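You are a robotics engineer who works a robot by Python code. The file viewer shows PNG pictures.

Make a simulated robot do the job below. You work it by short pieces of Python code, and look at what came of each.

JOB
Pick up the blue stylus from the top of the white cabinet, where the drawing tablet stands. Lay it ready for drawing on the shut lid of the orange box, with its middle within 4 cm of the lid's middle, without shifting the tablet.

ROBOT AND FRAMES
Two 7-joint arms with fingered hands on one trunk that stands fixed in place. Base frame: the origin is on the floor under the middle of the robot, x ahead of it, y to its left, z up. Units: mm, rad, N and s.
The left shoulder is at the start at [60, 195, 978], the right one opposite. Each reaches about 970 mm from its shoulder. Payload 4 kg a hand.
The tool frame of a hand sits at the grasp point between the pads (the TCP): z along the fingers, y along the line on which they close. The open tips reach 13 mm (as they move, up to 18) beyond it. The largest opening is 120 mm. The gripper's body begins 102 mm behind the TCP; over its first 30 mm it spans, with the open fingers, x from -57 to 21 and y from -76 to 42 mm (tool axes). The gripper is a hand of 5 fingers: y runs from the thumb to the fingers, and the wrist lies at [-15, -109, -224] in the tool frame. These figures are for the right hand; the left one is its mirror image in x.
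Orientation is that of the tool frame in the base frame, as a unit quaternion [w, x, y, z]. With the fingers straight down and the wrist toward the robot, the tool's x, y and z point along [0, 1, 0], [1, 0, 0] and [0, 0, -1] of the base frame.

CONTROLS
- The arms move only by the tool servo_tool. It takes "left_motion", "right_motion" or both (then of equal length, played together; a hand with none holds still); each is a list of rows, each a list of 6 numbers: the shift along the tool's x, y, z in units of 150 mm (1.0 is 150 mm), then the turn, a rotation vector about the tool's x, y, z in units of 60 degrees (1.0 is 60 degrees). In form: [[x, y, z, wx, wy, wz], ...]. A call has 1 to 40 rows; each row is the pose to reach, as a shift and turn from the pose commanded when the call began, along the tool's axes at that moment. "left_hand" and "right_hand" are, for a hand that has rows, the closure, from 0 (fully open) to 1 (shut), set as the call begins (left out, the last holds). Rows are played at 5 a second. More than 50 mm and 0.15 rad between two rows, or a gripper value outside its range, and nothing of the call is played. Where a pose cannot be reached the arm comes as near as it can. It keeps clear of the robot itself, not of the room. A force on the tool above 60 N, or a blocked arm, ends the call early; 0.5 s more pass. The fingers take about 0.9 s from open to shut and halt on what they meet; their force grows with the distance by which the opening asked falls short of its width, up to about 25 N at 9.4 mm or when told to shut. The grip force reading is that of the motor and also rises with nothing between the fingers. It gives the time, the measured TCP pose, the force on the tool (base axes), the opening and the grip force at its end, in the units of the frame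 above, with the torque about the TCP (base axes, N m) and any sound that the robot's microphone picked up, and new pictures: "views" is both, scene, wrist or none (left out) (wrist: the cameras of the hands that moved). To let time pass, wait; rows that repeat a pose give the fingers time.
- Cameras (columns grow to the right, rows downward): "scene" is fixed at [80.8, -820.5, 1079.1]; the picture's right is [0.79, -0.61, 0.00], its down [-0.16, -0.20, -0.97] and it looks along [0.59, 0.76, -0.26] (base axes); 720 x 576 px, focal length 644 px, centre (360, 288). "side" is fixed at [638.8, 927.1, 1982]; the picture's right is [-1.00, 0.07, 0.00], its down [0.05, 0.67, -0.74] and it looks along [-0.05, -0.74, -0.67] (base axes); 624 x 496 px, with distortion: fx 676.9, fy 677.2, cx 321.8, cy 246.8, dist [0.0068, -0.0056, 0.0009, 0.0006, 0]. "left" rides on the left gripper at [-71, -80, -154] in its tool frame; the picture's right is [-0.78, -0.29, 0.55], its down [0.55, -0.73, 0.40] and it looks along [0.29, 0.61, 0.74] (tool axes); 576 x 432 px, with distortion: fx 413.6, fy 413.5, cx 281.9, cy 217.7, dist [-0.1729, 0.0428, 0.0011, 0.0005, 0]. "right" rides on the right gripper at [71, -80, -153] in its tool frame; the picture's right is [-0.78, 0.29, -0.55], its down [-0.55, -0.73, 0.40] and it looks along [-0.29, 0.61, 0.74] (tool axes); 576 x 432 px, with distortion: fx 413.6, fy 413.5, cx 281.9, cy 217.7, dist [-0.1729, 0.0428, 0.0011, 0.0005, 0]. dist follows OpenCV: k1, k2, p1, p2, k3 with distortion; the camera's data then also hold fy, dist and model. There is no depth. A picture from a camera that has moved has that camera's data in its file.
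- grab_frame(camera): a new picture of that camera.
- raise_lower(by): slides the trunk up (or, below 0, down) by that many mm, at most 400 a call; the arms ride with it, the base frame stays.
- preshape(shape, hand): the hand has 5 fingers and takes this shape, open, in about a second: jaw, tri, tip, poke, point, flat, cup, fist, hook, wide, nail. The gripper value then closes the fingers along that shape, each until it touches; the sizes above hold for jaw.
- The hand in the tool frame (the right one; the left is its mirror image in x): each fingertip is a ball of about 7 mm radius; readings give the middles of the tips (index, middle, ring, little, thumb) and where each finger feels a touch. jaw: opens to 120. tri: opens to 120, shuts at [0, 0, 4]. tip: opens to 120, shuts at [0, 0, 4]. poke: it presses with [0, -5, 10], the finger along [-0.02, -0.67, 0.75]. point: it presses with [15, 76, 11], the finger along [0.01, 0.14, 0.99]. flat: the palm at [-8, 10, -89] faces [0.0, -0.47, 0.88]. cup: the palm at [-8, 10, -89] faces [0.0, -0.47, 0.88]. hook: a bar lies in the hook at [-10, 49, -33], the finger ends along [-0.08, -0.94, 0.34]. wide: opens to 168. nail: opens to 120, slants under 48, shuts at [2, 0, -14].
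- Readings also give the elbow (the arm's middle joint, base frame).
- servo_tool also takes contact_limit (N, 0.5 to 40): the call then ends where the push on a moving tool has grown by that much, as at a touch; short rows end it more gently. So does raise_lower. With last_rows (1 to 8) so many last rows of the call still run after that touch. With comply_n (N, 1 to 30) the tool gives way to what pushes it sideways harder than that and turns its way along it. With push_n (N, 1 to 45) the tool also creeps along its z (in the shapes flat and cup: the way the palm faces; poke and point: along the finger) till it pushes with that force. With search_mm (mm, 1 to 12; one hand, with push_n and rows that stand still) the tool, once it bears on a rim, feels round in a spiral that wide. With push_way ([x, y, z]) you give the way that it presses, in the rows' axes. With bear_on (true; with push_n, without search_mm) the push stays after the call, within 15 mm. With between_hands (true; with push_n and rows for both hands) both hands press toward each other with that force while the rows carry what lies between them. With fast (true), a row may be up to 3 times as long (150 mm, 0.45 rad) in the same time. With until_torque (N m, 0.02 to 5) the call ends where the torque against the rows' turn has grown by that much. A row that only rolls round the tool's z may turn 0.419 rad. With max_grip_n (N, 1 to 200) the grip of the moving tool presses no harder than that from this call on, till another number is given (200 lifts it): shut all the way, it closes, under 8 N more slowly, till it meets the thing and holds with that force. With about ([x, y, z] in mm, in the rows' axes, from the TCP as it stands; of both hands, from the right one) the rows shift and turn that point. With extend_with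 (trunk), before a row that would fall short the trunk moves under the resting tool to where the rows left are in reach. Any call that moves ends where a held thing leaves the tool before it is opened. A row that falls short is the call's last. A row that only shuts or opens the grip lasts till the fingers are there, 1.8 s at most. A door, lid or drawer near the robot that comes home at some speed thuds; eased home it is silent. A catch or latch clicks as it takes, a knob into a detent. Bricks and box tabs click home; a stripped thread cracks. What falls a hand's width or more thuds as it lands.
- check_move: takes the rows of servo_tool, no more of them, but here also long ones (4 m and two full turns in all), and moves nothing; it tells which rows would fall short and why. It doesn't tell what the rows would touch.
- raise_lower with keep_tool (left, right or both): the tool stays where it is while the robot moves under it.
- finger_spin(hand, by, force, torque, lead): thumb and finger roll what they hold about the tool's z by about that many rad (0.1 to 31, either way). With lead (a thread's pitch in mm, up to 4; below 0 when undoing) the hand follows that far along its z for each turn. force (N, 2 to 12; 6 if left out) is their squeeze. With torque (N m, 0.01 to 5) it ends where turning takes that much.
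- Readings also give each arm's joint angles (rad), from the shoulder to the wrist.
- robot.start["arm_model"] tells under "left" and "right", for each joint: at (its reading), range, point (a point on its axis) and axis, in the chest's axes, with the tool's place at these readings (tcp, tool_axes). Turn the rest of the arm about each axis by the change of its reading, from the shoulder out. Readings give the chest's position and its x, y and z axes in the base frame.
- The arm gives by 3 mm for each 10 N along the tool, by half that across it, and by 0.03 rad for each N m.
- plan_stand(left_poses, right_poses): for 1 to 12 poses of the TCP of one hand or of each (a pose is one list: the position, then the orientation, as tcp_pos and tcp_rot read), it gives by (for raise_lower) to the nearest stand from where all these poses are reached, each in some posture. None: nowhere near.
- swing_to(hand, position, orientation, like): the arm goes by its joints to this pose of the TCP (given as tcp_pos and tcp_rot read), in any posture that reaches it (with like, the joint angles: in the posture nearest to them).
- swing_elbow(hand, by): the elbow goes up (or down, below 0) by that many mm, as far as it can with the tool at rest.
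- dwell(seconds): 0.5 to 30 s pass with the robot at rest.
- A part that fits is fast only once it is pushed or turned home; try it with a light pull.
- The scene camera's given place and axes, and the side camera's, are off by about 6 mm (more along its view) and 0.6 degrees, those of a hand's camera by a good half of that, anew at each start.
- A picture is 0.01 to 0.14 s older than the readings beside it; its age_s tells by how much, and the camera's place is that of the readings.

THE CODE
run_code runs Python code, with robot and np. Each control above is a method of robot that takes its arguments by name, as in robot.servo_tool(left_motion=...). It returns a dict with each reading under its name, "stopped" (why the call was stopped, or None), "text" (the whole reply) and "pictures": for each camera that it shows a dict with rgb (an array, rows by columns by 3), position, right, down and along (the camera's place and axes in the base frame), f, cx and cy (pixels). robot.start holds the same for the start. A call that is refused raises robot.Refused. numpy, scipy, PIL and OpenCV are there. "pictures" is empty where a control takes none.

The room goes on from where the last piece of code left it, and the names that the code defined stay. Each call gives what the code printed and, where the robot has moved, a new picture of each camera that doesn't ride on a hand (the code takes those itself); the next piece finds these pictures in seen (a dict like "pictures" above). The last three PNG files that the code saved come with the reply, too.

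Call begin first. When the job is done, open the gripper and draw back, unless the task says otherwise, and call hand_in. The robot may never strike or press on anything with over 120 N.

Request:
begin()

```text
The code runs in /workdir/runs/start0.
clock: 0.0
left_tcp_pos: [623.4, -23.6, 960.3]
left_tcp_rot: [0.0, 0.707, 0.708, 0.0]
left_wrist_force: [-0.1, -0.5, 0.1]
left_moment: [-0.02, -0.02, -0.04]
left_gripper_width: 119.9
left_grasp_force: 0.0
left_shape: jaw
left_fingertips: [[-6.3, 67.2, 4.9], [11.5, 66.7, 4.4], [27.5, 68.9, -0.5], [41.9, 69.0, -18.3], [0.1, -67.0, 1.9]]
left_joint angles: [-0.272, 0.538, 0.236, 1.485, 2.203, -0.848, -2.262]
left_elbow: [263.6, 229.4, 1265.9]
right_tcp_pos: [478.5, -513.8, 1062.5]
right_tcp_rot: [-0.002, 0.708, 0.707, -0.001]
right_wrist_force: [-0.3, 0.8, 0.3]
right_moment: [-0.01, -0.01, 0.0]
right_gripper_width: 119.8
right_grasp_force: 0.0
right_shape: jaw
right_fingertips: [[6.5, 66.9, 4.5], [-11.0, 65.9, 5.3], [-27.2, 68.1, 0.0], [-42.9, 69.2, -18.1], [-0.5, -66.4, 1.7]]
right_joint angles: [0.607, -0.07, 0.18, 1.602, 0.012, 0.883, -0.545]
right_elbow: [75.1, -318.6, 1311.3]
trunk travel left (down, up): [-400.0, 190.0]
chest position: [0.6, -0.3, 979.6]
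chest axes: [[1.0, 0.0002, -0.0016], [-0.0002, 1.0, 0.001], [0.0016, -0.001, 1.0]]
at 0 s; pictures: scene, side
```

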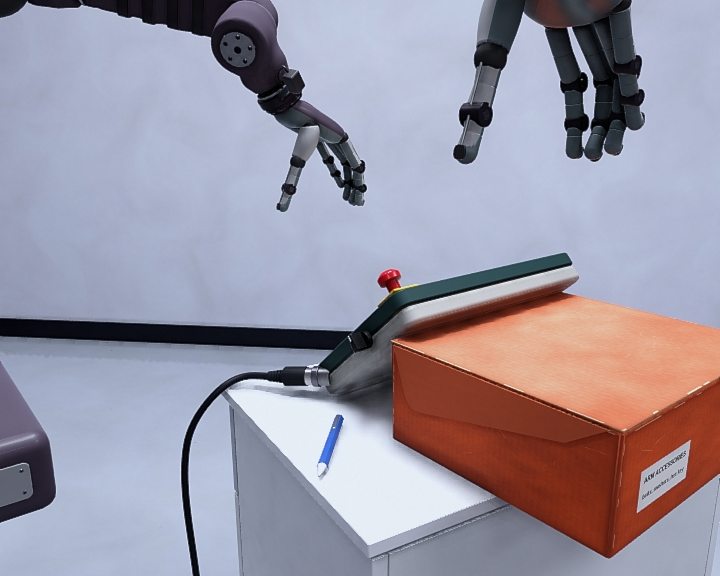

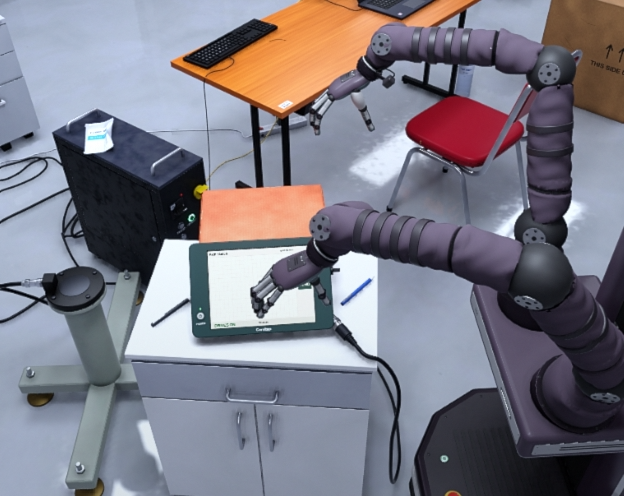

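```python
from PIL import Image
import cv2
print(robot.start.keys())
for k,v in robot.start.items():
    if k not in('pictures','text'): print(k,v)
for n,p in robot.start['pictures'].items():
    print(n,{k:v for k,v in p.items() if k!='rgb'})
def save(p,name,s=1,box=None):
    im=Image.fromarray(np.array(p['rgb']).astype(np.uint8))
    if box: im=im.crop(box)
    if s!=1: im=im.resize((int(im.width*s),int(im.height*s)),Image.BICUBIC)
    im.save(name)
fl=robot.grab_frame(camera='left'); fr=robot.grab_frame(camera='right')
print(fl.keys())
for f in (fl,fr):
    for n,p in f['pictures'].items():
        print(n,{k:v for k,v in p.items() if k!='rgb'})
        save(p,n+'.png',1.5)
```

```text
dict_keys(['stopped', 'text', 'clock', 'left_tcp_pos', 'left_tcp_rot', 'left_wrist_force', 'left_moment', 'left_gripper_width', 'left_grasp_force', 'left_shape', 'left_fingertips', 'left_joint angles', 'left_elbow', 'right_tcp_pos', 'right_tcp_rot', 'right_wrist_force', 'right_moment', 'right_gripper_width', 'right_grasp_force', 'right_shape', 'right_fingertips', 'right_joint angles', 'right_elbow', 'trunk travel left (down, up)', 'chest position', 'chest axes', 'pictures', 'arm_model'])
stopped None
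clock 0.0
left_tcp_pos [623.4, -23.6, 960.3]
left_tcp_rot [0.0, 0.707, 0.708, 0.0]
left_wrist_force [-0.1, -0.5, 0.1]
left_moment [-0.02, -0.02, -0.04]
left_gripper_width 119.9
left_grasp_force 0.0
left_shape jaw
left_fingertips [[-6.3, 67.2, 4.9], [11.5, 66.7, 4.4], [27.5, 68.9, -0.5], [41.9, 69.0, -18.3], [0.1, -67.0, 1.9]]
left_joint angles [-0.272, 0.538, 0.236, 1.485, 2.203, -0.848, -2.262]
left_elbow [263.6, 229.4, 1265.9]
right_tcp_pos [478.5, -513.8, 1062.5]
right_tcp_rot [-0.002, 0.708, 0.707, -0.001]
right_wrist_force [-0.3, 0.8, 0.3]
right_moment [-0.01, -0.01, 0.0]
right_gripper_width 119.8
right_grasp_force 0.0
right_shape jaw
right_fingertips [[6.5, 66.9, 4.5], [-11.0, 65.9, 5.3], [-27.2, 68.1, 0.0], [-42.9, 69.2, -18.1], [-0.5, -66.4, 1.7]]
right_joint angles [0.607, -0.07, 0.18, 1.602, 0.012, 0.883, -0.545]
right_elbow [75.1, -318.6, 1311.3]
trunk travel left (down, up) [-400.0, 190.0]
chest position [0.6, -0.3, 979.6]
chest axes [[1.0, 0.0002, -0.0016], [-0.0002, 1.0, 0.001], [0.0016, -0.001, 1.0]]
arm_model {'left': {'at': [-0.27314, 0.53704, 0.23544, 1.48528, 2.20208, -0.84806, -2.26264], 'range': [[-2.25147, 2.25147], [-1.46608, 2.05949], [-2.56563, 2.56563], [0.03491, 2.56563], [-2.86234, 2.86234], [-2.00713, 2.00713], [-3.00197, 3.00197]], 'point': [[58.7, 138.5, -155.9], [58.4, 195.6, 0.2], [110.3, 213.1, 90.6], [259.4, 231.7, 289.7], [363.9, 174.5, 296.0], [512.1, -5.8, 208.8], [554.4, -5.9, 153.1]], 'axis': [[-0.0015, 0.3438, 0.939], [0.2703, 0.9042, -0.3306], [-0.4912, -0.1659, -0.8551], [0.4559, 0.7875, -0.4147], [-0.7815, 0.5772, 0.237], [-0.613, -0.6391, -0.4645], [-0.6044, 0.0006, 0.7967]], 'slides': [False, False, False, False, False, False, False], 'tcp': [621.5, -21.0, -14.5], 'tool_axes': [[-0.0009, 1.0, -0.0014], [1.0, 0.0009, 0.0032],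 [0.0032, -0.0014, -1.0]]}, 'right': {'at': [0.60703, -0.06912, 0.18029, 1.60291, 0.01257, 0.88383, -0.54524], 'range': [[-2.25147, 2.25147], [-1.46608, 2.05949], [-2.56563, 2.56563], [0.03491, 2.56563], [-2.86234, 2.86234], [-2.00713, 2.00713], [-3.00197, 3.00197]], 'point': [[58.7, -136.8, -155.6], [58.4, -193.7, 0.6], [52.2, -225.8, 101.1], [72.1, -316.3, 332.7], [174.0, -373.7, 356.4], [366.1, -525.6, 310.6], [408.3, -525.6, 254.7]], 'axis': [[0.0015, 0.342, -0.9397], [0.57, 0.7718, 0.2818], [-0.0582, -0.3042, 0.9508], [0.4137, 0.8594, 0.3003], [0.9099, -0.4009, -0.1063], [0.4134, 0.8554, 0.3122], [0.6036, -0.0006, -0.7973]], 'slides': [False, False, False, False, False, False, False], 'tcp': [475.2, -510.8, 87.1], 'tool_axes': [[-0.0002, 1.0, -0.001], [1.0, 0.0002, 0.0022], [0.0022, -0.001, -1.0]]}}
scene {'position': array([  80.8, -820.5, 1079.1]), 'right': array([ 0.7886, -0.6149,  0.    ]), 'down': array([-0.1577, -0.2022, -0.9666]), 'along': array([ 0.5943,  0.7623, -0.2564]), 'f': 644.0, 'cx': 360.0, 'cy': 288.0, 'age_s': 0.138}
right {'position': array([ 399.8, -443. , 1215.2]), 'right': array([ 0.2926, -0.7866,  0.5437]), 'down': array([-0.7363, -0.5482, -0.3968]), 'along': array([ 0.6101, -0.2842, -0.7396]), 'f': 413.6, 'cx': 281.9, 'cy': 217.7, 'fy': 413.5, 'dist': array([-0.1729,  0.0428,  0.0011,  0.0005,  0.    ]), 'model': 'radial', 'age_s': 0.136}
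left {'position': array([ 544.7,  -93.6, 1115. ]), 'right': array([-0.2906, -0.7844, -0.548 ]), 'down': array([-0.7355,  0.5494, -0.3964]), 'along': array([ 0.6119,  0.2879, -0.7367]), 'f': 413.6, 'cx': 281.9, 'cy': 217.7, 'fy': 413.5, 'dist': array([-0.1729,  0.0428,  0.0011,  0.0005,  0.    ]), 'model': 'radial', 'age_s': 0.125}
side {'position': array([ 638.8,  927.1, 1982. ]), 'right': array([-0.9976,  0.0693,  0.    ]), 'down': array([ 0.0466,  0.6708, -0.7401]), 'along': array([-0.0513, -0.7384, -0.6724]), 'f': 676.9, 'cx': 321.8, 'cy': 246.8, 'fy': 677.2, 'dist': array([ 0.0068, -0.0056,  0.0009,  0.0006,  0.    ]), 'model': 'radial', 'age_s': 0.138}
dict_keys(['stopped', 'text', 'taken', 'pictures'])
left {'position': array([ 544.7,  -93.6, 1115. ]), 'right': array([-0.2906, -0.7844, -0.548 ]), 'down': array([-0.7355,  0.5494, -0.3964]), 'along': array([ 0.6119,  0.2879, -0.7367]), 'f': 413.6, 'cx': 281.9, 'cy': 217.7, 'fy': 413.5, 'dist': array([-0.1729,  0.0428,  0.0011,  0.0005,  0.    ]), 'model': 'radial', 'age_s': 0.125}
right {'position': array([ 399.8, -443. , 1215.2]), 'right': array([ 0.2926, -0.7866,  0.5437]), 'down': array([-0.7363, -0.5482, -0.3968]), 'along': array([ 0.6101, -0.2842, -0.7396]), 'f': 413.6, 'cx': 281.9, 'cy': 217.7, 'fy': 413.5, 'dist': array([-0.1729,  0.0428,  0.0011,  0.0005,  0.    ]), 'model': 'radial', 'age_s': 0.136}
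at 0 s; pictures: left.png, right.png
```

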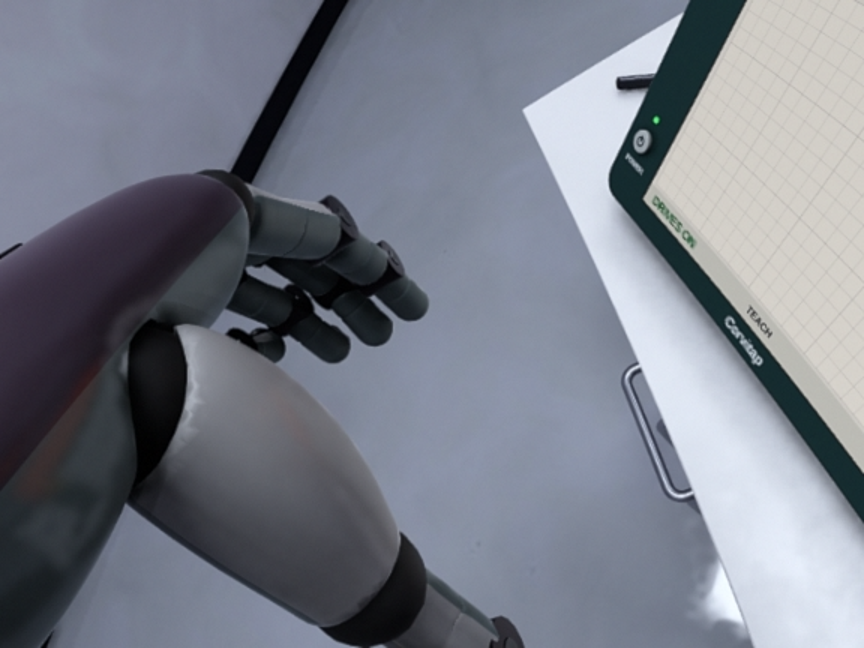

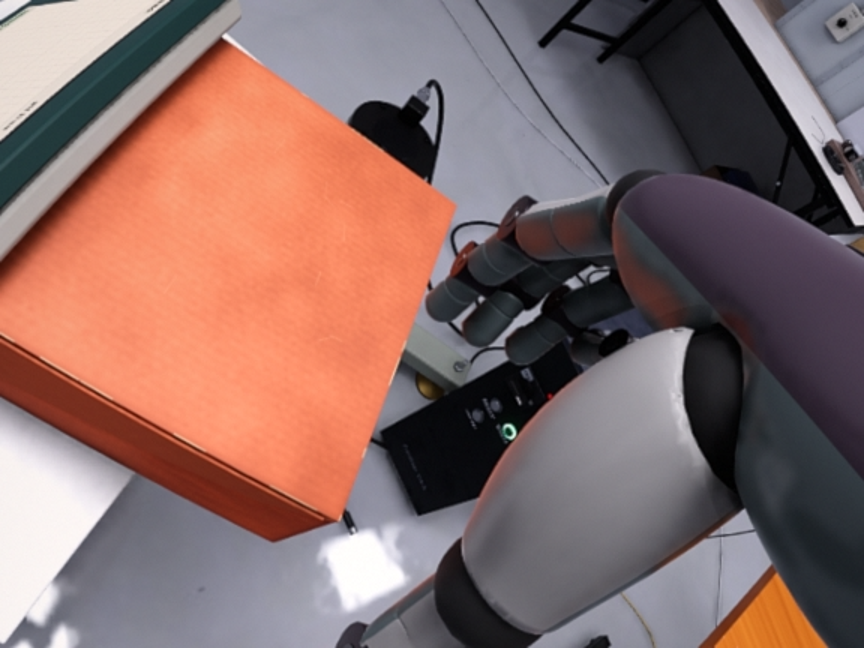

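```python
S=robot.start['pictures']
save(S['scene'],'a.png',3,(200,240,520,576))
save(S['side'],'b.png',3.5,(120,170,400,400))
save(S['scene'],'c.png',2.5,(360,230,720,576))
```

```text
at 0 s; pictures: a.png, b.png, c.png
```

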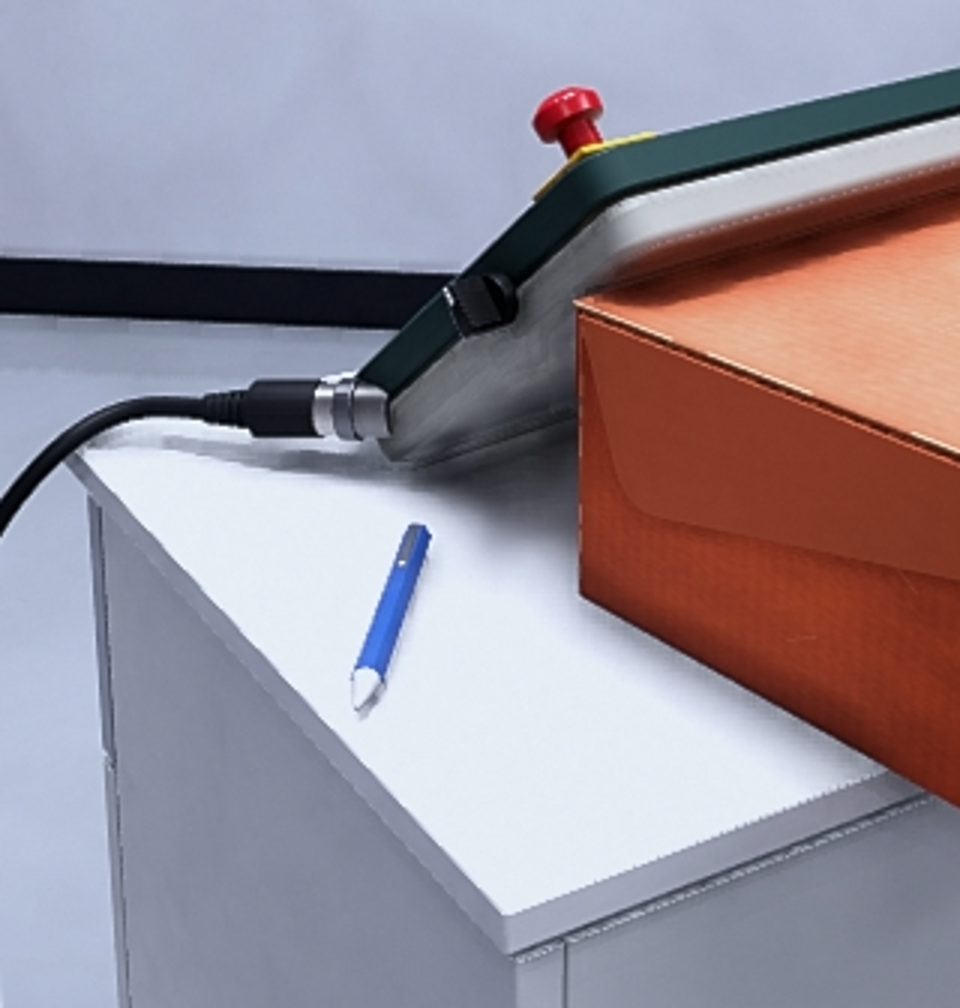

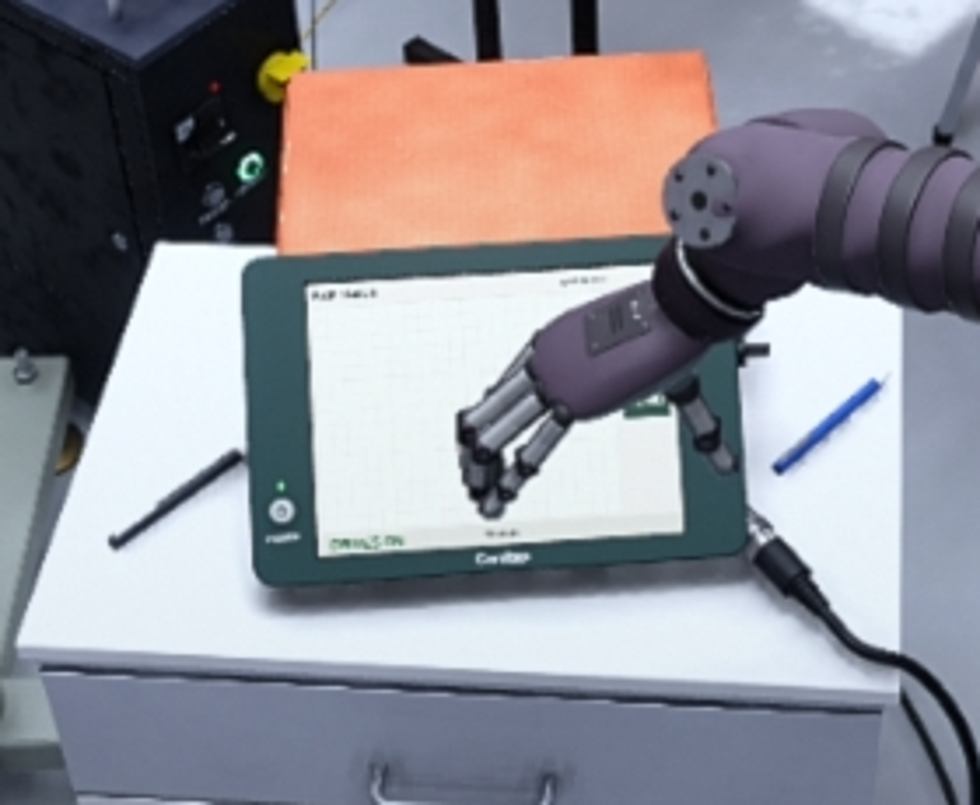

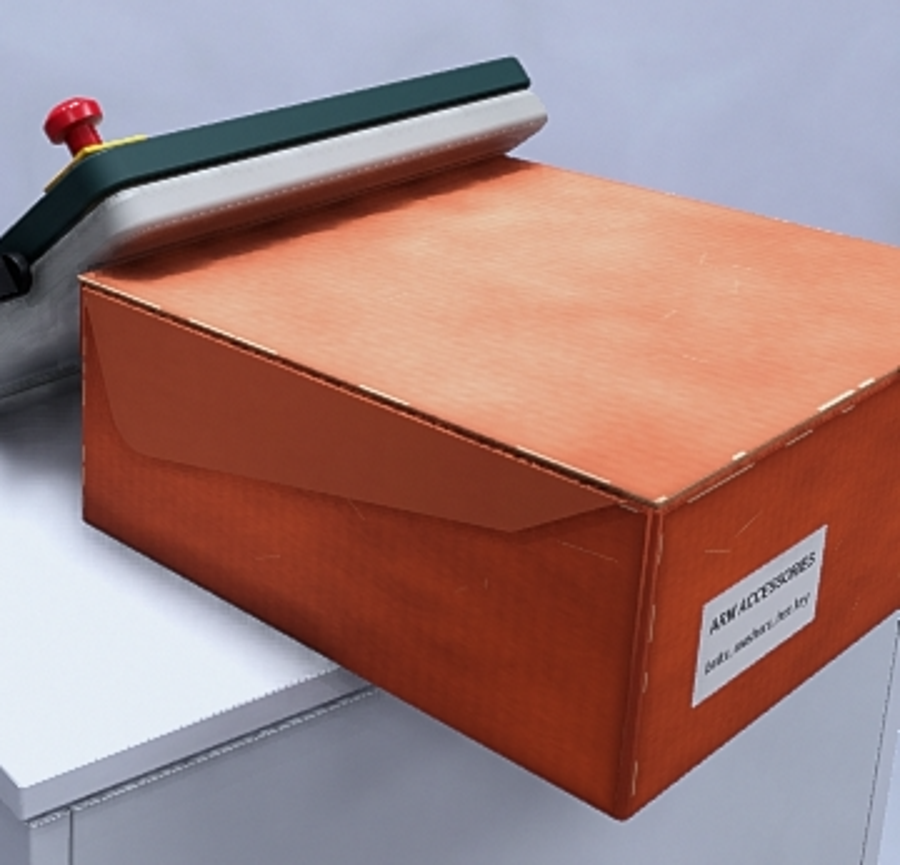

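```python
def ray(p,u,v):
    fx=p['f']; fy=p.get('fy',fx)
    K=np.array([[fx,0,p['cx']],[0,fy,p['cy']],[0,0,1.]])
    d=np.array(p.get('dist',np.zeros(5)),float)
    x,y=cv2.undistortPointsIter(np.array([[[u,v]]],float),K,d,None,None,(cv2.TERM_CRITERIA_COUNT|cv2.TERM_CRITERIA_EPS,100,1e-9))[0,0]
    r=np.array(p['right'])*x+np.array(p['down'])*y+np.array(p['along'])
    return np.array(p['position'],float),r/np.linalg.norm(r)
def tri(*obs):
    A=np.zeros((3,3));b=np.zeros(3);rs=[ray(*o) for o in obs]
    for o,d in rs:
        M=np.eye(3)-np.outer(d,d);A+=M;b+=M@o
    X=np.linalg.solve(A,b)
    return X.round(1),[round(float(np.linalg.norm(np.cross(X-o,d))),1) for o,d in rs]
def onz(p,u,v,z):
    o,d=ray(p,u,v);return (o+d*(z-o[2])/d[2]).round(1)
def proj(p,X):
    X=np.array(X,float)-p['position']
    c=np.array([X@p['right'],X@p['down'],X@p['along']])
    fx=p['f']; fy=p.get('fy',fx)
    K=np.array([[fx,0,p['cx']],[0,fy,p['cy']],[0,0,1.]])
    d=np.array(p.get('dist',np.zeros(5)),float)
    return cv2.projectPoints(c[None],np.zeros(3),np.zeros(3),K,d)[0][0,0]
A=lambda x,y:(S['scene'],200+x/3,240+y/3)
B=lambda x,y:(S['side'],120+x/3.5,170+y/3.5)
C=lambda x,y:(S['scene'],360+x/2.5,230+y/2.5)
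R0=fr['pictures']['right'];L0=fl['pictures']['left']
Rr=lambda x,y:(R0,x/1.5,y/1.5)
Ll=lambda x,y:(L0,x/1.5,y/1.5)
print('pen back',tri(A(421,530),B(777,469)))
print('pen blue end',tri(A(369,675),B(879,383)))
print('pen tip',tri(A(358,708),B(888,375)))
print('cab near-left corner',tri(A(65,455),B(898,692)))
print('box near right top',tri(C(655,503),B(702,52),Rr(338,519)))
print('box far right top',tri(B(290,72),Rr(456,205)))
print('box near right bottom',tri(C(622,820),Rr(274,541)))
print('box far left',tri(C(505,157),Rr(222,38)))
print('cab far left',tri(B(18,650),Ll(523,109)))
```

```text
pen back (array([ 506.5, -235.9,  724.3]), [0.4, 0.4])
pen blue end (array([ 423. , -317.5,  725.2]), [0.4, 0.4])
pen tip (array([ 413.1, -328. ,  721.6]), [1.3, 1.3])
cab near-left corner (array([442. , -43.7, 707.7]), [1.0, 1.0])
box near right top (array([ 535. , -582. ,  838.4]), [2.9, 3.2, 0.6])
box far right top (array([ 861.4, -574.8,  840.6]), [3.2, 3.2])
box near right bottom (array([ 533.8, -581.7,  719.6]), [0.4, 0.4])
box far left (array([ 841.4, -310. ,  842.7]), [3.3, 3.3])
cab far left (array([1033.4, -117.5,  711.6]), [0.2, 0.2])
at 0 s; pictures: none, as the robot has not moved
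```

```python
print('box near left top',onz(*C(80,279),838), 'bottom',onz(*A(581,595),718))
print('box near right top',onz(*C(655,503),838), onz(*Rr(338,519),838),onz(*B(702,52),838))
print('box far right top',onz(*Rr(456,205),838),onz(*B(290,72),838))
print('box far left-ish top',onz(*Rr(222,38),838),onz(*C(505,157),838))
print('cab corners',onz(*A(505,915),718),onz(*A(65,455),718),onz(*B(898,692),718),onz(*B(18,650),718),onz(*B(157,241),718),onz(*Ll(523,109),718))
print('cab edge at box',onz(*A(885,772),718),onz(*Rr(135,473),718))
print('key',tri(A(460,310),B(768,350)))
print('key base',tri(A(505,295),B(742,352)))
print('plug',tri(A(250,408),B(806,590)),tri(A(385,412),B(750,520)))
print('tablet top far',tri(C(515,58),B(245,262)))
print('tablet low far',tri(Ll(612,190),B(258,582)))
print('tablet low near',tri(A(357,376),B(745,550)))
```

```text
box near left top [ 524.8 -308.8  838. ] bottom [ 529.3 -308.9  718. ]
box near right top [ 531.  -581.5  838. ] [ 534.6 -582.4  838. ] [ 537.1 -586.2  838. ]
box far right top [ 860.1 -573.3  838. ] [ 863.8 -582.8  838. ]
box far left-ish top [ 850.9 -310.   838. ] [ 849.5 -301.1  838. ]
cab corners [ 385.3 -441.7  718. ] [431.  -65.1 718. ] [444.5 -36.3 718. ] [1031.6 -112.4  718. ] [ 980.6 -524.8  718. ] [1025.4 -116.9  718. ]
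cab edge at box [ 529.1 -461.2  718. ] [ 528.4 -459.5  718. ]
key (array([ 512.3, -256. ,  824.2]), [1.2, 1.2])
key base (array([ 532.3, -256. ,  825.2]), [0.9, 0.9])
plug (array([ 499.8, -111.4,  738.1]), [1.1, 1.1]) (array([ 533.4, -169.8,  746.6]), [1.4, 1.4])
tablet top far (array([ 868.4, -292.4,  893.8]), [3.4, 3.4])
tablet low far (array([ 865.6, -134.5,  741.2]), [6.3, 6.3])
tablet low near (array([ 539.8, -138.3,  752. ]), [1.7, 1.7])
at 0 s; pictures: none, as the robot has not moved
```

```python
from scipy.spatial.transform import Rotation as Rot
def q2R(q): return Rot.from_quat([q[1],q[2],q[3],q[0]]).as_matrix()
def R2q(R):
    q=Rot.from_matrix(R).as_quat(); return [float(q[3]),float(q[0]),float(q[1]),float(q[2])]
def Rdown(yaw):
    y=np.array([np.cos(yaw),np.sin(yaw),0]);z=np.array([0,0,-1.]);return np.column_stack([np.cross(y,z),y,z])
last=dict(robot.start)
def upd(r):
    for k,v in r.items():
        if k!='pictures': last[k]=v
    return r
def pose(h='right'): return np.array(last[h+'_tcp_pos'],float),q2R(last[h+'_tcp_rot'])
def rows_to(P,R,h='right',step=25,astep=0.1,n=None,frm=None):
    p0,R0_=frm if frm is not None else pose(h)
    d=R0_.T@(np.array(P,float)-p0); w=Rot.from_matrix(R0_.T@R).as_rotvec()
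    if n is None: n=int(max(1,np.ceil(np.linalg.norm(d)/step),np.ceil(np.linalg.norm(w)/astep)))
    return [[float(a) for a in np.r_[d*(i/n)/150,w*(i/n)/(np.pi/3)]] for i in range(1,n+1)]
def show(r,h='right'):
    print('stopped',r.get('stopped'))
    for k in r:
        if k.startswith(h) or k in('clock',) or 'sound' in k: print(' ',k,r[k])
def go(P,R,h='right',step=25,astep=0.1,n=None,**kw):
    r=upd(robot.servo_tool(**{h+'_motion':rows_to(P,R,h,step,astep,n)},**kw)); return r
r=upd(robot.preshape(shape='nail',hand='right')); print(r['text'])
for c in (0.6,0.8):
    r=upd(robot.servo_tool(right_motion=[[0]*6]*5,right_hand=c)); print(r['text'])
Rg=Rdown(np.radians(-45.6))
print(robot.plan_stand(right_poses=[[460,-282,720]+R2q(Rg),[460,-282,950]+R2q(Rg),[694,-441,840]+R2q(Rg),[694,-441,950]+R2q(Rg)])['text'])
print(robot.check_move(right_motion=rows_to([440,-300,960],Rg)+rows_to([460,-282,720],Rg,n=1))['text'])
```

```text
clock: 0.9
left_tcp_pos: [623.6, -24.1, 960.4]
left_tcp_rot: [-0.001, 0.707, 0.707, 0.0]
left_wrist_force: [-1.4, 1.0, 0.0]
left_moment: [-0.01, 0.02, -0.01]
left_gripper_width: 119.9
left_grasp_force: 0.0
left_shape: jaw
left_fingertips: [[-6.3, 67.2, 4.9], [11.5, 66.7, 4.4], [27.5, 68.9, -0.5], [41.9, 69.0, -18.3], [0.1, -67.0, 1.9]]
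left_joint angles: [-0.274, 0.539, 0.236, 1.482, 2.203, -0.85, -2.264]
left_elbow: [264.1, 231.6, 1268.2]
right_tcp_pos: [477.0, -512.8, 1062.3]
right_tcp_rot: [-0.002, 0.708, 0.707, -0.001]
right_wrist_force: [-0.1, 0.1, 0.6]
right_moment: [0.01, 0.0, 0.04]
right_gripper_width: 119.9
right_grasp_force: 0.0
right_shape: nail
right_fingertips: [[0.5, 67.3, 5.1], [-7.8, -6.3, -54.2], [-23.0, -11.0, -58.2], [-37.3, -11.8, -67.3], [-0.7, -67.2, 1.2]]
right_joint angles: [0.607, -0.07, 0.18, 1.604, 0.014, 0.885, -0.545]
right_elbow: [73.0, -317.4, 1310.9]
trunk travel left (down, up): [-400.0, 190.0]
chest position: [0.6, -0.3, 979.6]
chest axes: [[1.0, 0.0, -0.0016], [0.0, 1.0, 0.001], [0.0016, -0.001, 1.0]]
clock: 4.0
left_tcp_pos: [623.7, -23.9, 960.3]
left_tcp_rot: [-0.001, 0.707, 0.708, 0.0]
left_wrist_force: [0.3, 0.9, 0.6]
left_mean force: [-0.03, 0.06, 0.0]
left_moment: [0.01, -0.02, -0.01]
left_gripper_width: 119.9
left_grasp_force: 0.0
left_shape: jaw
left_fingertips: [[-6.3, 67.2, 4.9], [11.5, 66.7, 4.4], [27.5, 68.9, -0.5], [41.9, 69.0, -18.3], [0.1, -67.0, 1.9]]
left_joint angles: [-0.274, 0.539, 0.236, 1.482, 2.203, -0.85, -2.264]
left_elbow: [264.1, 231.6, 1268.2]
right_tcp_pos: [478.0, -511.2, 1063.0]
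right_tcp_rot: [-0.002, 0.708, 0.707, -0.001]
right_wrist_force: [-0.3, -0.4, 0.6]
right_mean force: [-0.19, -0.02, 0.05]
right_moment: [0.02, 0.05, -0.03]
right_gripper_width: 47.7
right_grasp_force: 0.2
right_shape: nail
right_fingertips: [[0.4, 31.1, -12.6], [-8.4, -7.7, -56.4], [-24.1, -9.8, -65.9], [-36.8, -10.8, -72.7], [0.0, -32.0, -14.0]]
right_joint angles: [0.606, -0.072, 0.182, 1.602, 0.01, 0.888, -0.541]
right_elbow: [74.3, -316.3, 1308.4]
right joints allow a turn about the tool's z of: [2.443, -1.571]
trunk travel left (down, up): [-400.0, 190.0]
chest position: [0.6, -0.3, 979.6]
chest axes: [[1.0, 0.0, -0.0016], [0.0, 1.0, 0.001], [0.0016, -0.001, 1.0]]
clock: 6.0
left_tcp_pos: [623.6, -23.9, 960.4]
left_tcp_rot: [-0.001, 0.707, 0.708, 0.0]
left_wrist_force: [-0.1, -1.5, 0.1]
left_mean force: [-0.05, -0.03, 0.05]
left_moment: [-0.01, 0.01, 0.01]
left_gripper_width: 119.9
left_grasp_force: 0.0
left_shape: jaw
left_fingertips: [[-6.3, 67.2, 4.9], [11.5, 66.7, 4.4], [27.5, 68.9, -0.5], [41.9, 69.0, -18.3], [0.1, -67.0, 1.9]]
left_joint angles: [-0.274, 0.539, 0.236, 1.482, 2.203, -0.85, -2.264]
left_elbow: [264.1, 231.6, 1268.2]
right_tcp_pos: [477.8, -511.1, 1062.8]
right_tcp_rot: [-0.002, 0.708, 0.707, -0.001]
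right_wrist_force: [-0.3, -0.2, -0.1]
right_mean force: [0.01, -0.02, -0.14]
right_moment: [0.0, -0.02, 0.02]
right_gripper_width: 23.9
right_grasp_force: 0.0
right_shape: nail
right_fingertips: [[0.8, 19.2, -13.0], [-8.4, -7.7, -56.4], [-24.1, -9.8, -65.9], [-36.8, -10.8, -72.7], [1.0, -20.6, -13.8]]
right_joint angles: [0.606, -0.072, 0.182, 1.604, 0.012, 0.887, -0.541]
right_elbow: [74.3, -316.3, 1308.4]
right joints allow a turn about the tool's z of: [2.443, -1.571]
trunk travel left (down, up): [-400.0, 190.0]
chest position: [0.6, -0.3, 979.6]
chest axes: [[1.0, 0.0, -0.0016], [0.0, 1.0, 0.001], [0.0016, -0.001, 1.0]]
by: 100.0
every row is in reach
right fingertips at the last pose, as now bent (base frame): [[475.0, -296.0, 733.0], [450.0, -284.0, 776.0], [436.0, -293.0, 786.0], [426.0, -301.0, 793.0], [447.0, -268.0, 734.0]]
at 6 s; pictures: scene, side
```

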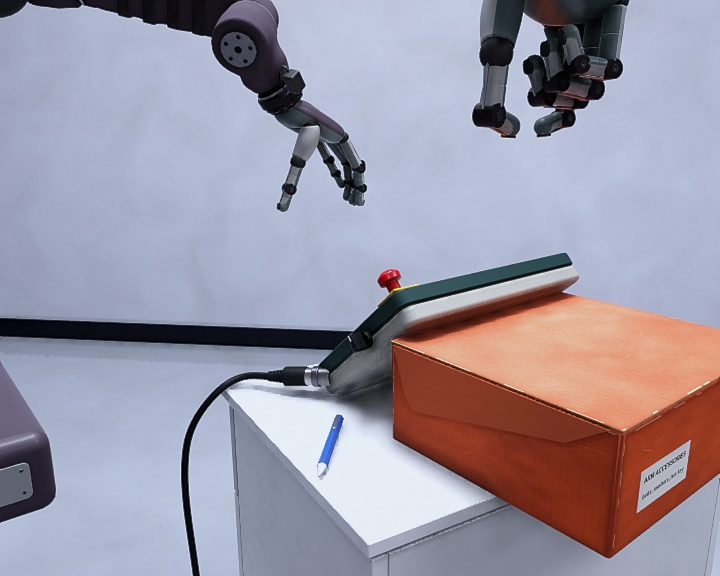

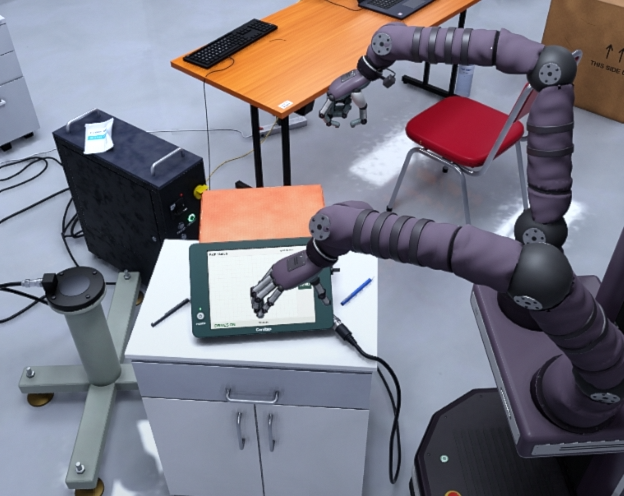

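```python
save(seen['scene'],'a.png',5,(450,0,650,160))
save(seen['side'],'b.png',8,(300,40,420,140))
f=robot.grab_frame(camera='right'); save(f['pictures']['right'],'c.png',1.5)
def ony(p,u,v,y):
    o,d=ray(p,u,v);return (o+d*(y-o[1])/d[1]).round(1)
p,R=pose()
for (u,v,xt) in [(622,68,-10),(622,68,-27),(622,68,-40),(604,90,-20),(577,120,3),(473,116,0),(540,136,0),(514,137,0),(628,5,-40)]:
    X=ony(seen['scene'],u,v,p[1]+xt); print((u,v),(R.T@(X-p)).round(1))
```

```text
(622, 68) [ -9.8 102.  -54.7]
(622, 68) [-26.8  73.6 -52.6]
(622, 68) [-39.9  51.9 -50.8]
(604, 90) [-19.9  63.6 -36.6]
(577, 120) [  3.1  66.  -14.4]
(473, 116) [ -0.1 -58.7 -16.9]
(540, 136) [ 0.  16.  -2.7]
(514, 137) [ -0.  -14.2  -2.3]
(628, 5) [-39.8  51.5 -92.8]
at 6 s; pictures: a.png, b.png, c.png
```

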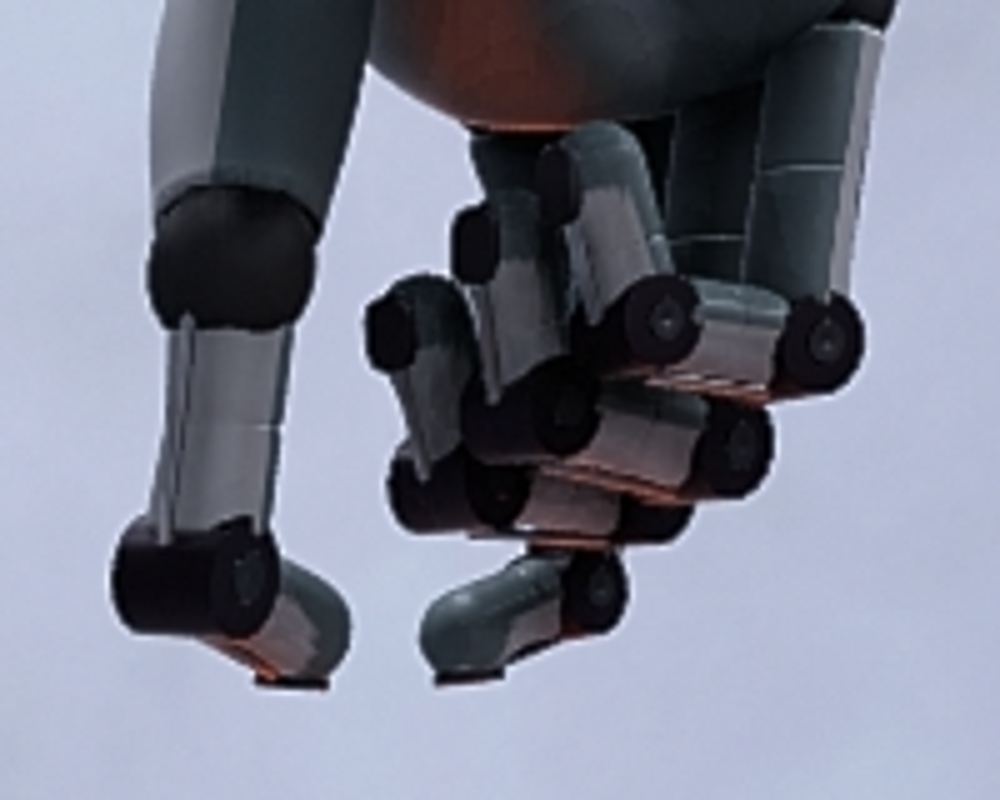

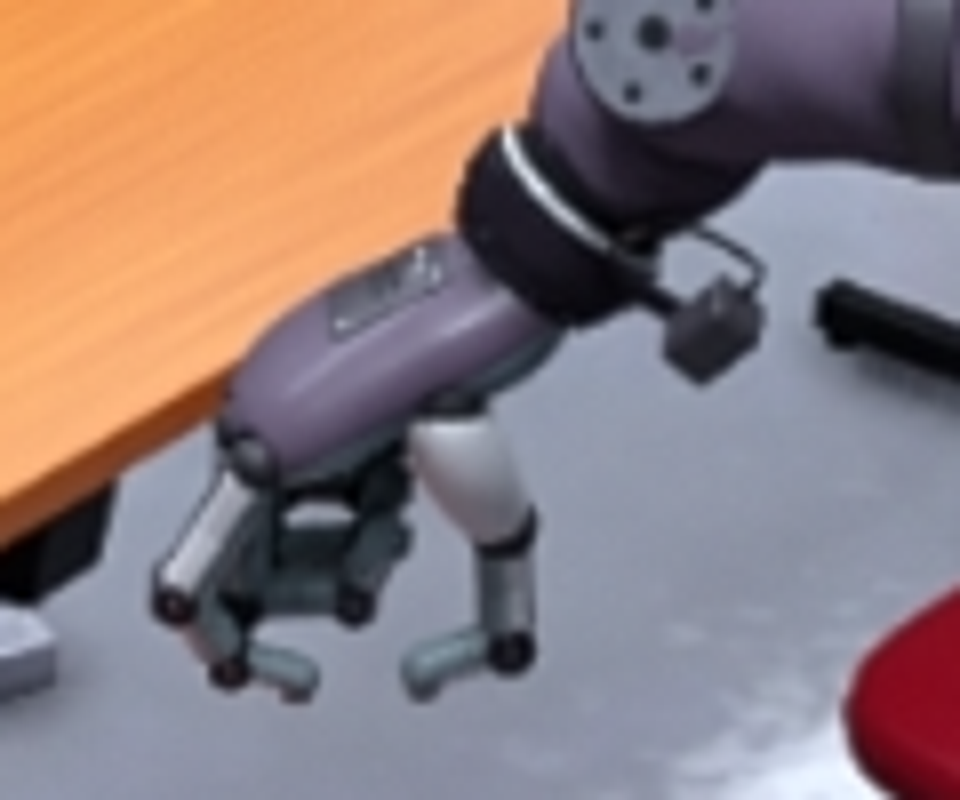

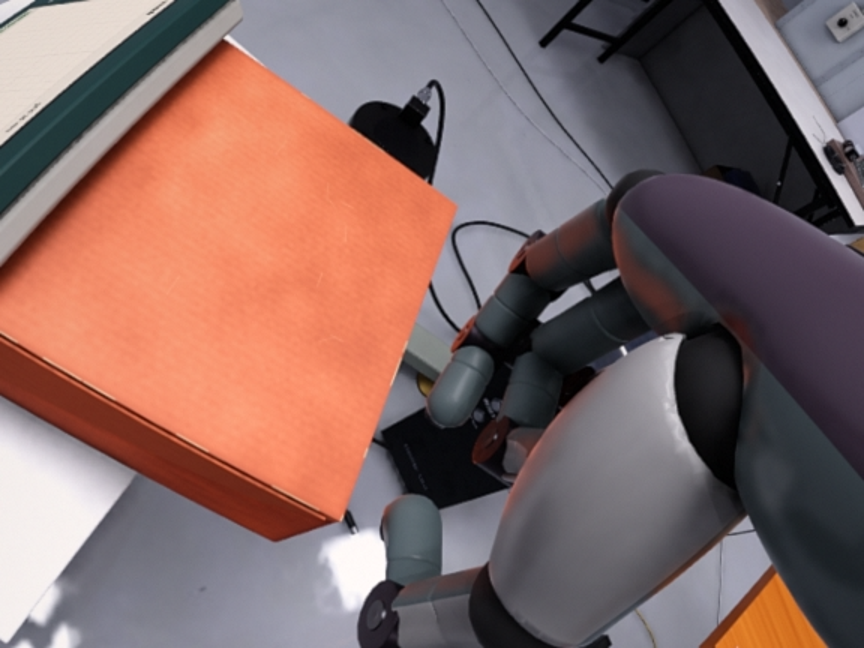

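```python
r=go([425,-300,960],Rg,views='wrist'); show(r)
W1=r['pictures']['right']; save(W1,'c.png',2)
```

```text
stopped None
  clock 9.3
  right_tcp_pos [425.0, -303.1, 960.5]
  right_tcp_rot [0.0, 0.925, 0.379, -0.001]
  right_wrist_force [0.9, -0.9, 0.3]
  right_moment [0.0, -0.02, -0.01]
  right_gripper_width 24.0
  right_grasp_force 0.0
  right_shape nail
  right_fingertips [[0.8, 19.2, -13.0], [-8.4, -7.7, -56.4], [-24.1, -9.8, -65.9], [-36.8, -10.8, -72.7], [1.0, -20.6, -13.8]]
  right_joint angles [1.121, -0.569, 1.121, 2.45, -0.574, 0.525, 1.211]
  right_elbow [16.5, -135.5, 1324.3]
  right joints allow a turn about the tool's z of [2.618, -4.014]
at 9 s; pictures: scene, side, c.png
```

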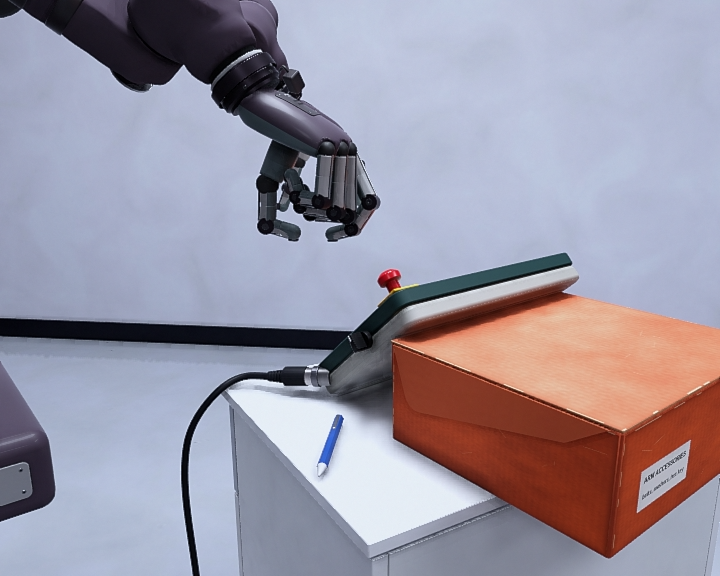

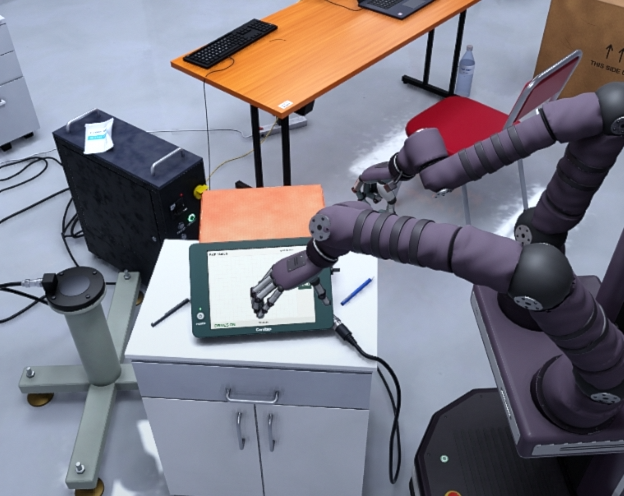

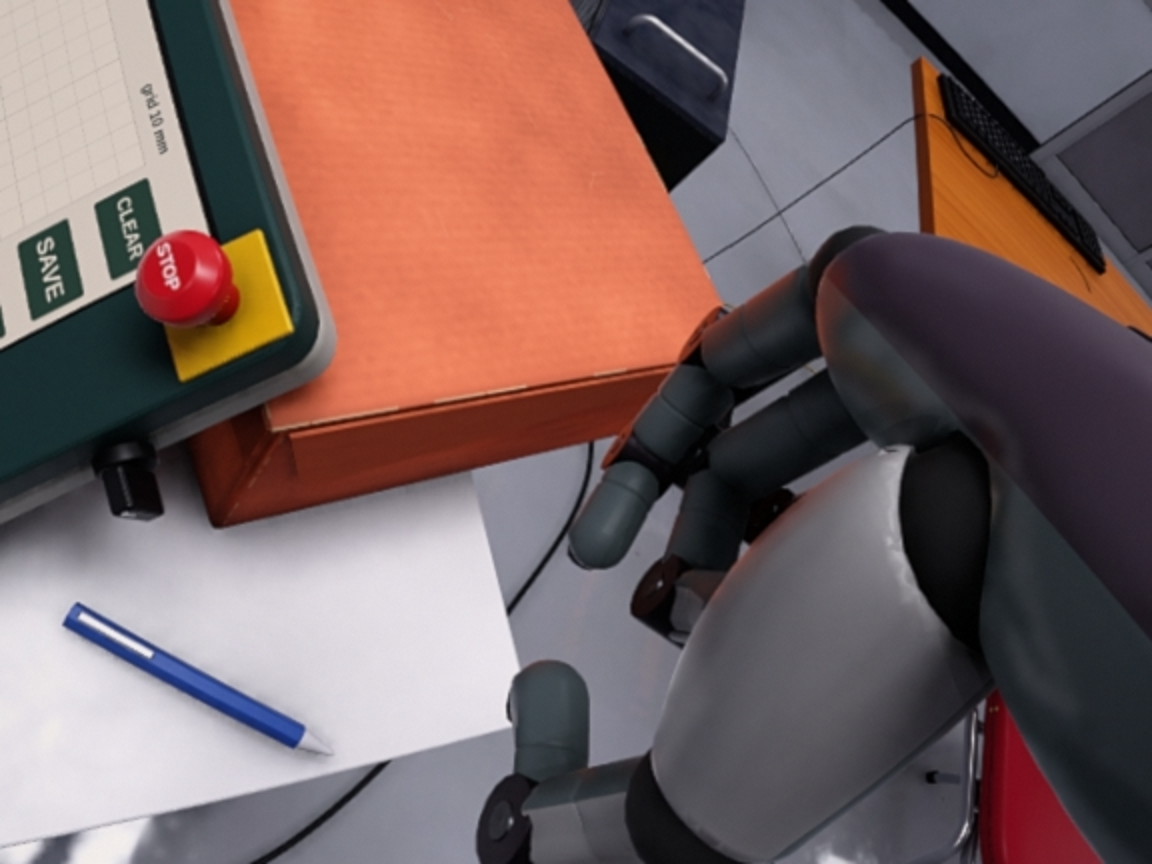

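```python
D=lambda x,y:(W1,(x+.5)/2-.5,(y+.5)/2-.5)
print('back',tri(D(71,615),A(421,530),B(777,469)),onz(*D(71,615),723))
print('blue end',tri(D(300,737),A(369,675),B(879,383)),onz(*D(300,737),723))
print('tip',tri(D(333,753),A(358,708)),onz(*D(333,753),723))
print('box corner top',tri(D(270,430),C(80,279)),onz(*D(270,430),838))
print('box corner bottom',tri(D(216,527),A(581,595)),onz(*D(216,527),718))
print('key',tri(D(138,510),A(460,310),B(768,350)))
print('stop',tri(D(180,272),A(565,103)))
r=go([425,-300,860],Rg,views='wrist'); show(r)
W2=r['pictures']['right']; save(W2,'c.png',2)
```

```text
back (array([ 504.2, -236.2,  723.9]), [4.0, 1.6, 2.6]) [ 500.3 -235.5  723. ]
blue end (array([ 422. , -317.6,  725.3]), [1.9, 1.3, 0.7]) [ 420.2 -317.9  723. ]
tip (array([ 408.8, -330.7,  723.8]), [0.8, 0.8]) [ 408.1 -330.5  723. ]
box corner top (array([ 528.3, -304.4,  835.8]), [0.3, 0.3]) [ 527.2 -303.3  838. ]
box corner bottom (array([ 528. , -309.5,  718.4]), [0.6, 0.6]) [ 527.6 -309.3  718. ]
key (array([ 511.8, -255.3,  824. ]), [1.7, 0.4, 2.0])
stop (array([ 555.8, -264.7,  901.7]), [0.3, 0.3])
stopped None
  clock 10.7
  right_tcp_pos [425.1, -299.6, 857.1]
  right_tcp_rot [0.002, 0.925, 0.379, 0.002]
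  right_wrist_force [1.2, 0.0, -0.7]
  right_moment [0.0, -0.01, -0.02]
  right_gripper_width 24.0
  right_grasp_force 0.1
  right_shape nail
  right_fingertips [[0.8, 19.2, -13.0], [-8.4, -7.7, -56.4], [-24.1, -9.8, -65.9], [-36.8, -10.8, -72.7], [1.0, -20.6, -13.8]]
  right_joint angles [1.604, -0.78, 1.538, 2.574, -0.337, 0.103, 1.164]
  right_elbow [106.7, -52.2, 1298.3]
  right joints allow a turn about the tool's z of [2.269, -0.873]
at 11 s; pictures: scene, side, c.png
```

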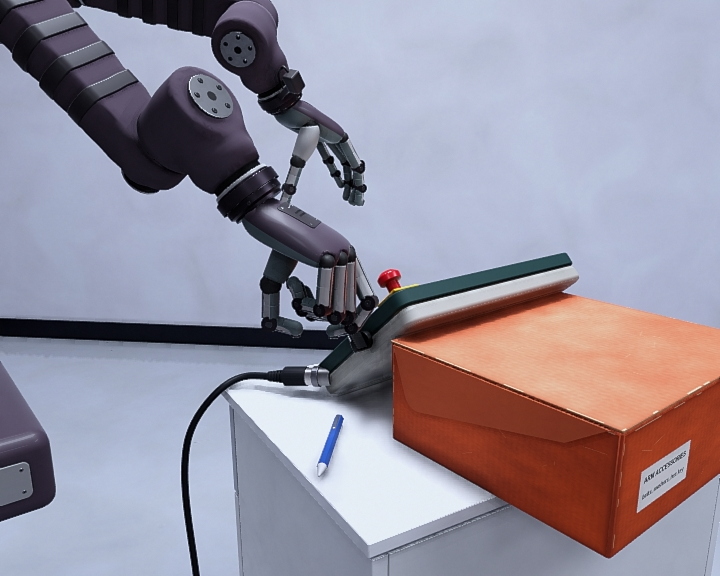

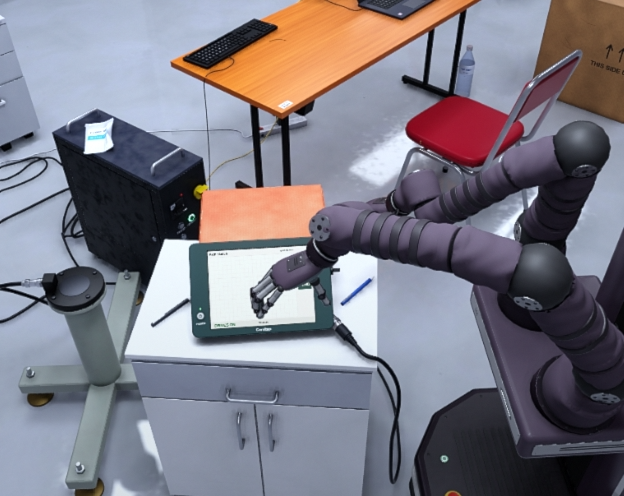

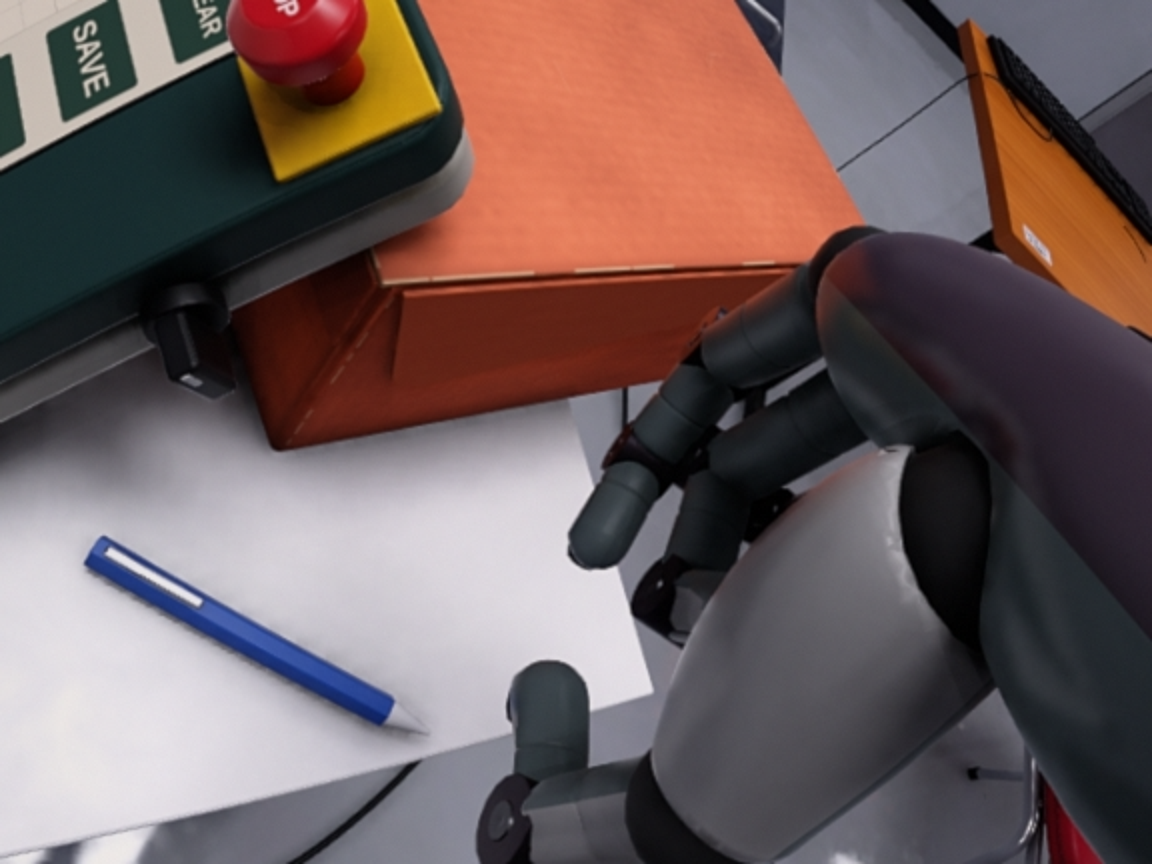

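```python
E=lambda x,y:(W2,(x+.5)/2-.5,(y+.5)/2-.5)
print('back',tri(D(71,615),E(94,552)),tri(E(94,552),A(421,530)),onz(*E(94,552),723))
print('blue end',tri(D(300,737),E(388,711)),tri(E(388,711),A(369,675)),onz(*E(388,711),723))
print('tip',tri(D(333,753),E(430,735)),tri(E(430,735),A(358,708)),onz(*E(430,735),723))
print('box corner top',tri(D(270,430),E(381,284)),onz(*E(381,284),838))
print('box corner bottom',tri(D(216,527),E(277,450)),onz(*E(277,450),718))
print('cab corner',tri(E(652,692),A(505,915)))
a=onz(*E(257,619),723);b=onz(*E(241,650),723);print('width',np.linalg.norm(a-b))
pb=onz(*E(94,552),723);pt=onz(*E(430,735),723)
print(pb,pt,(pb+pt)/2,np.linalg.norm(pb-pt),np.degrees(np.arctan2(*(pb-pt)[[1,0]])))
print(robot.check_move(right_motion=rows_to([448,-290,850],Rg,n=1)+rows_to([448,-290,712],Rg,n=8))['text'])
# fingertip check in picture
p,R=pose()
for t in (0,4): print(proj(W2,p+R@np.array(last['right_fingertips'][t]))*2, proj(seen['scene'],p+R@np.array(last['right_fingertips'][t])))
```

```text
back (array([ 501.7, -235.8,  717. ]), [0.4, 0.4]) (array([ 502.7, -235.8,  724.2]), [2.9, 2.9]) [ 500.3 -234.6  723. ]
blue end (array([ 420.2, -319.2,  719. ]), [0.0, 0.0]) (array([ 421.7, -317.4,  725.3]), [1.7, 1.7]) [ 420.2 -317.4  723. ]
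tip (array([ 407.3, -331.6,  719.7]), [0.7, 0.7]) (array([ 408.1, -330.5,  723.7]), [1.6, 1.6]) [ 406.7 -330.   723. ]
box corner top (array([ 527.9, -304.4,  835.6]), [0.2, 0.2]) [ 526.3 -303.   838. ]
box corner bottom (array([ 528.3, -309.9,  715.7]), [0.1, 0.1]) [ 527.5 -309.   718. ]
cab corner (array([ 385.9, -441.3,  717.6]), [0.2, 0.2])
width 12.306908628896194
[ 500.3 -234.6  723. ] [ 406.7 -330.   723. ] [ 453.5 -282.3  723. ] 133.64924242209534 45.54565759341572
every row is in reach
right fingertips at the last pose, as now bent (base frame): [[462.0, -301.0, 727.0], [438.0, -289.0, 770.0], [424.0, -298.0, 780.0], [414.0, -306.0, 787.0], [435.0, -273.0, 728.0]]
[592.49255633 539.39219911] [330.71846477 330.11517221]
[538.92541793 701.39768432] [292.3827861  327.88167773]
at 11 s; pictures: scene, side
```

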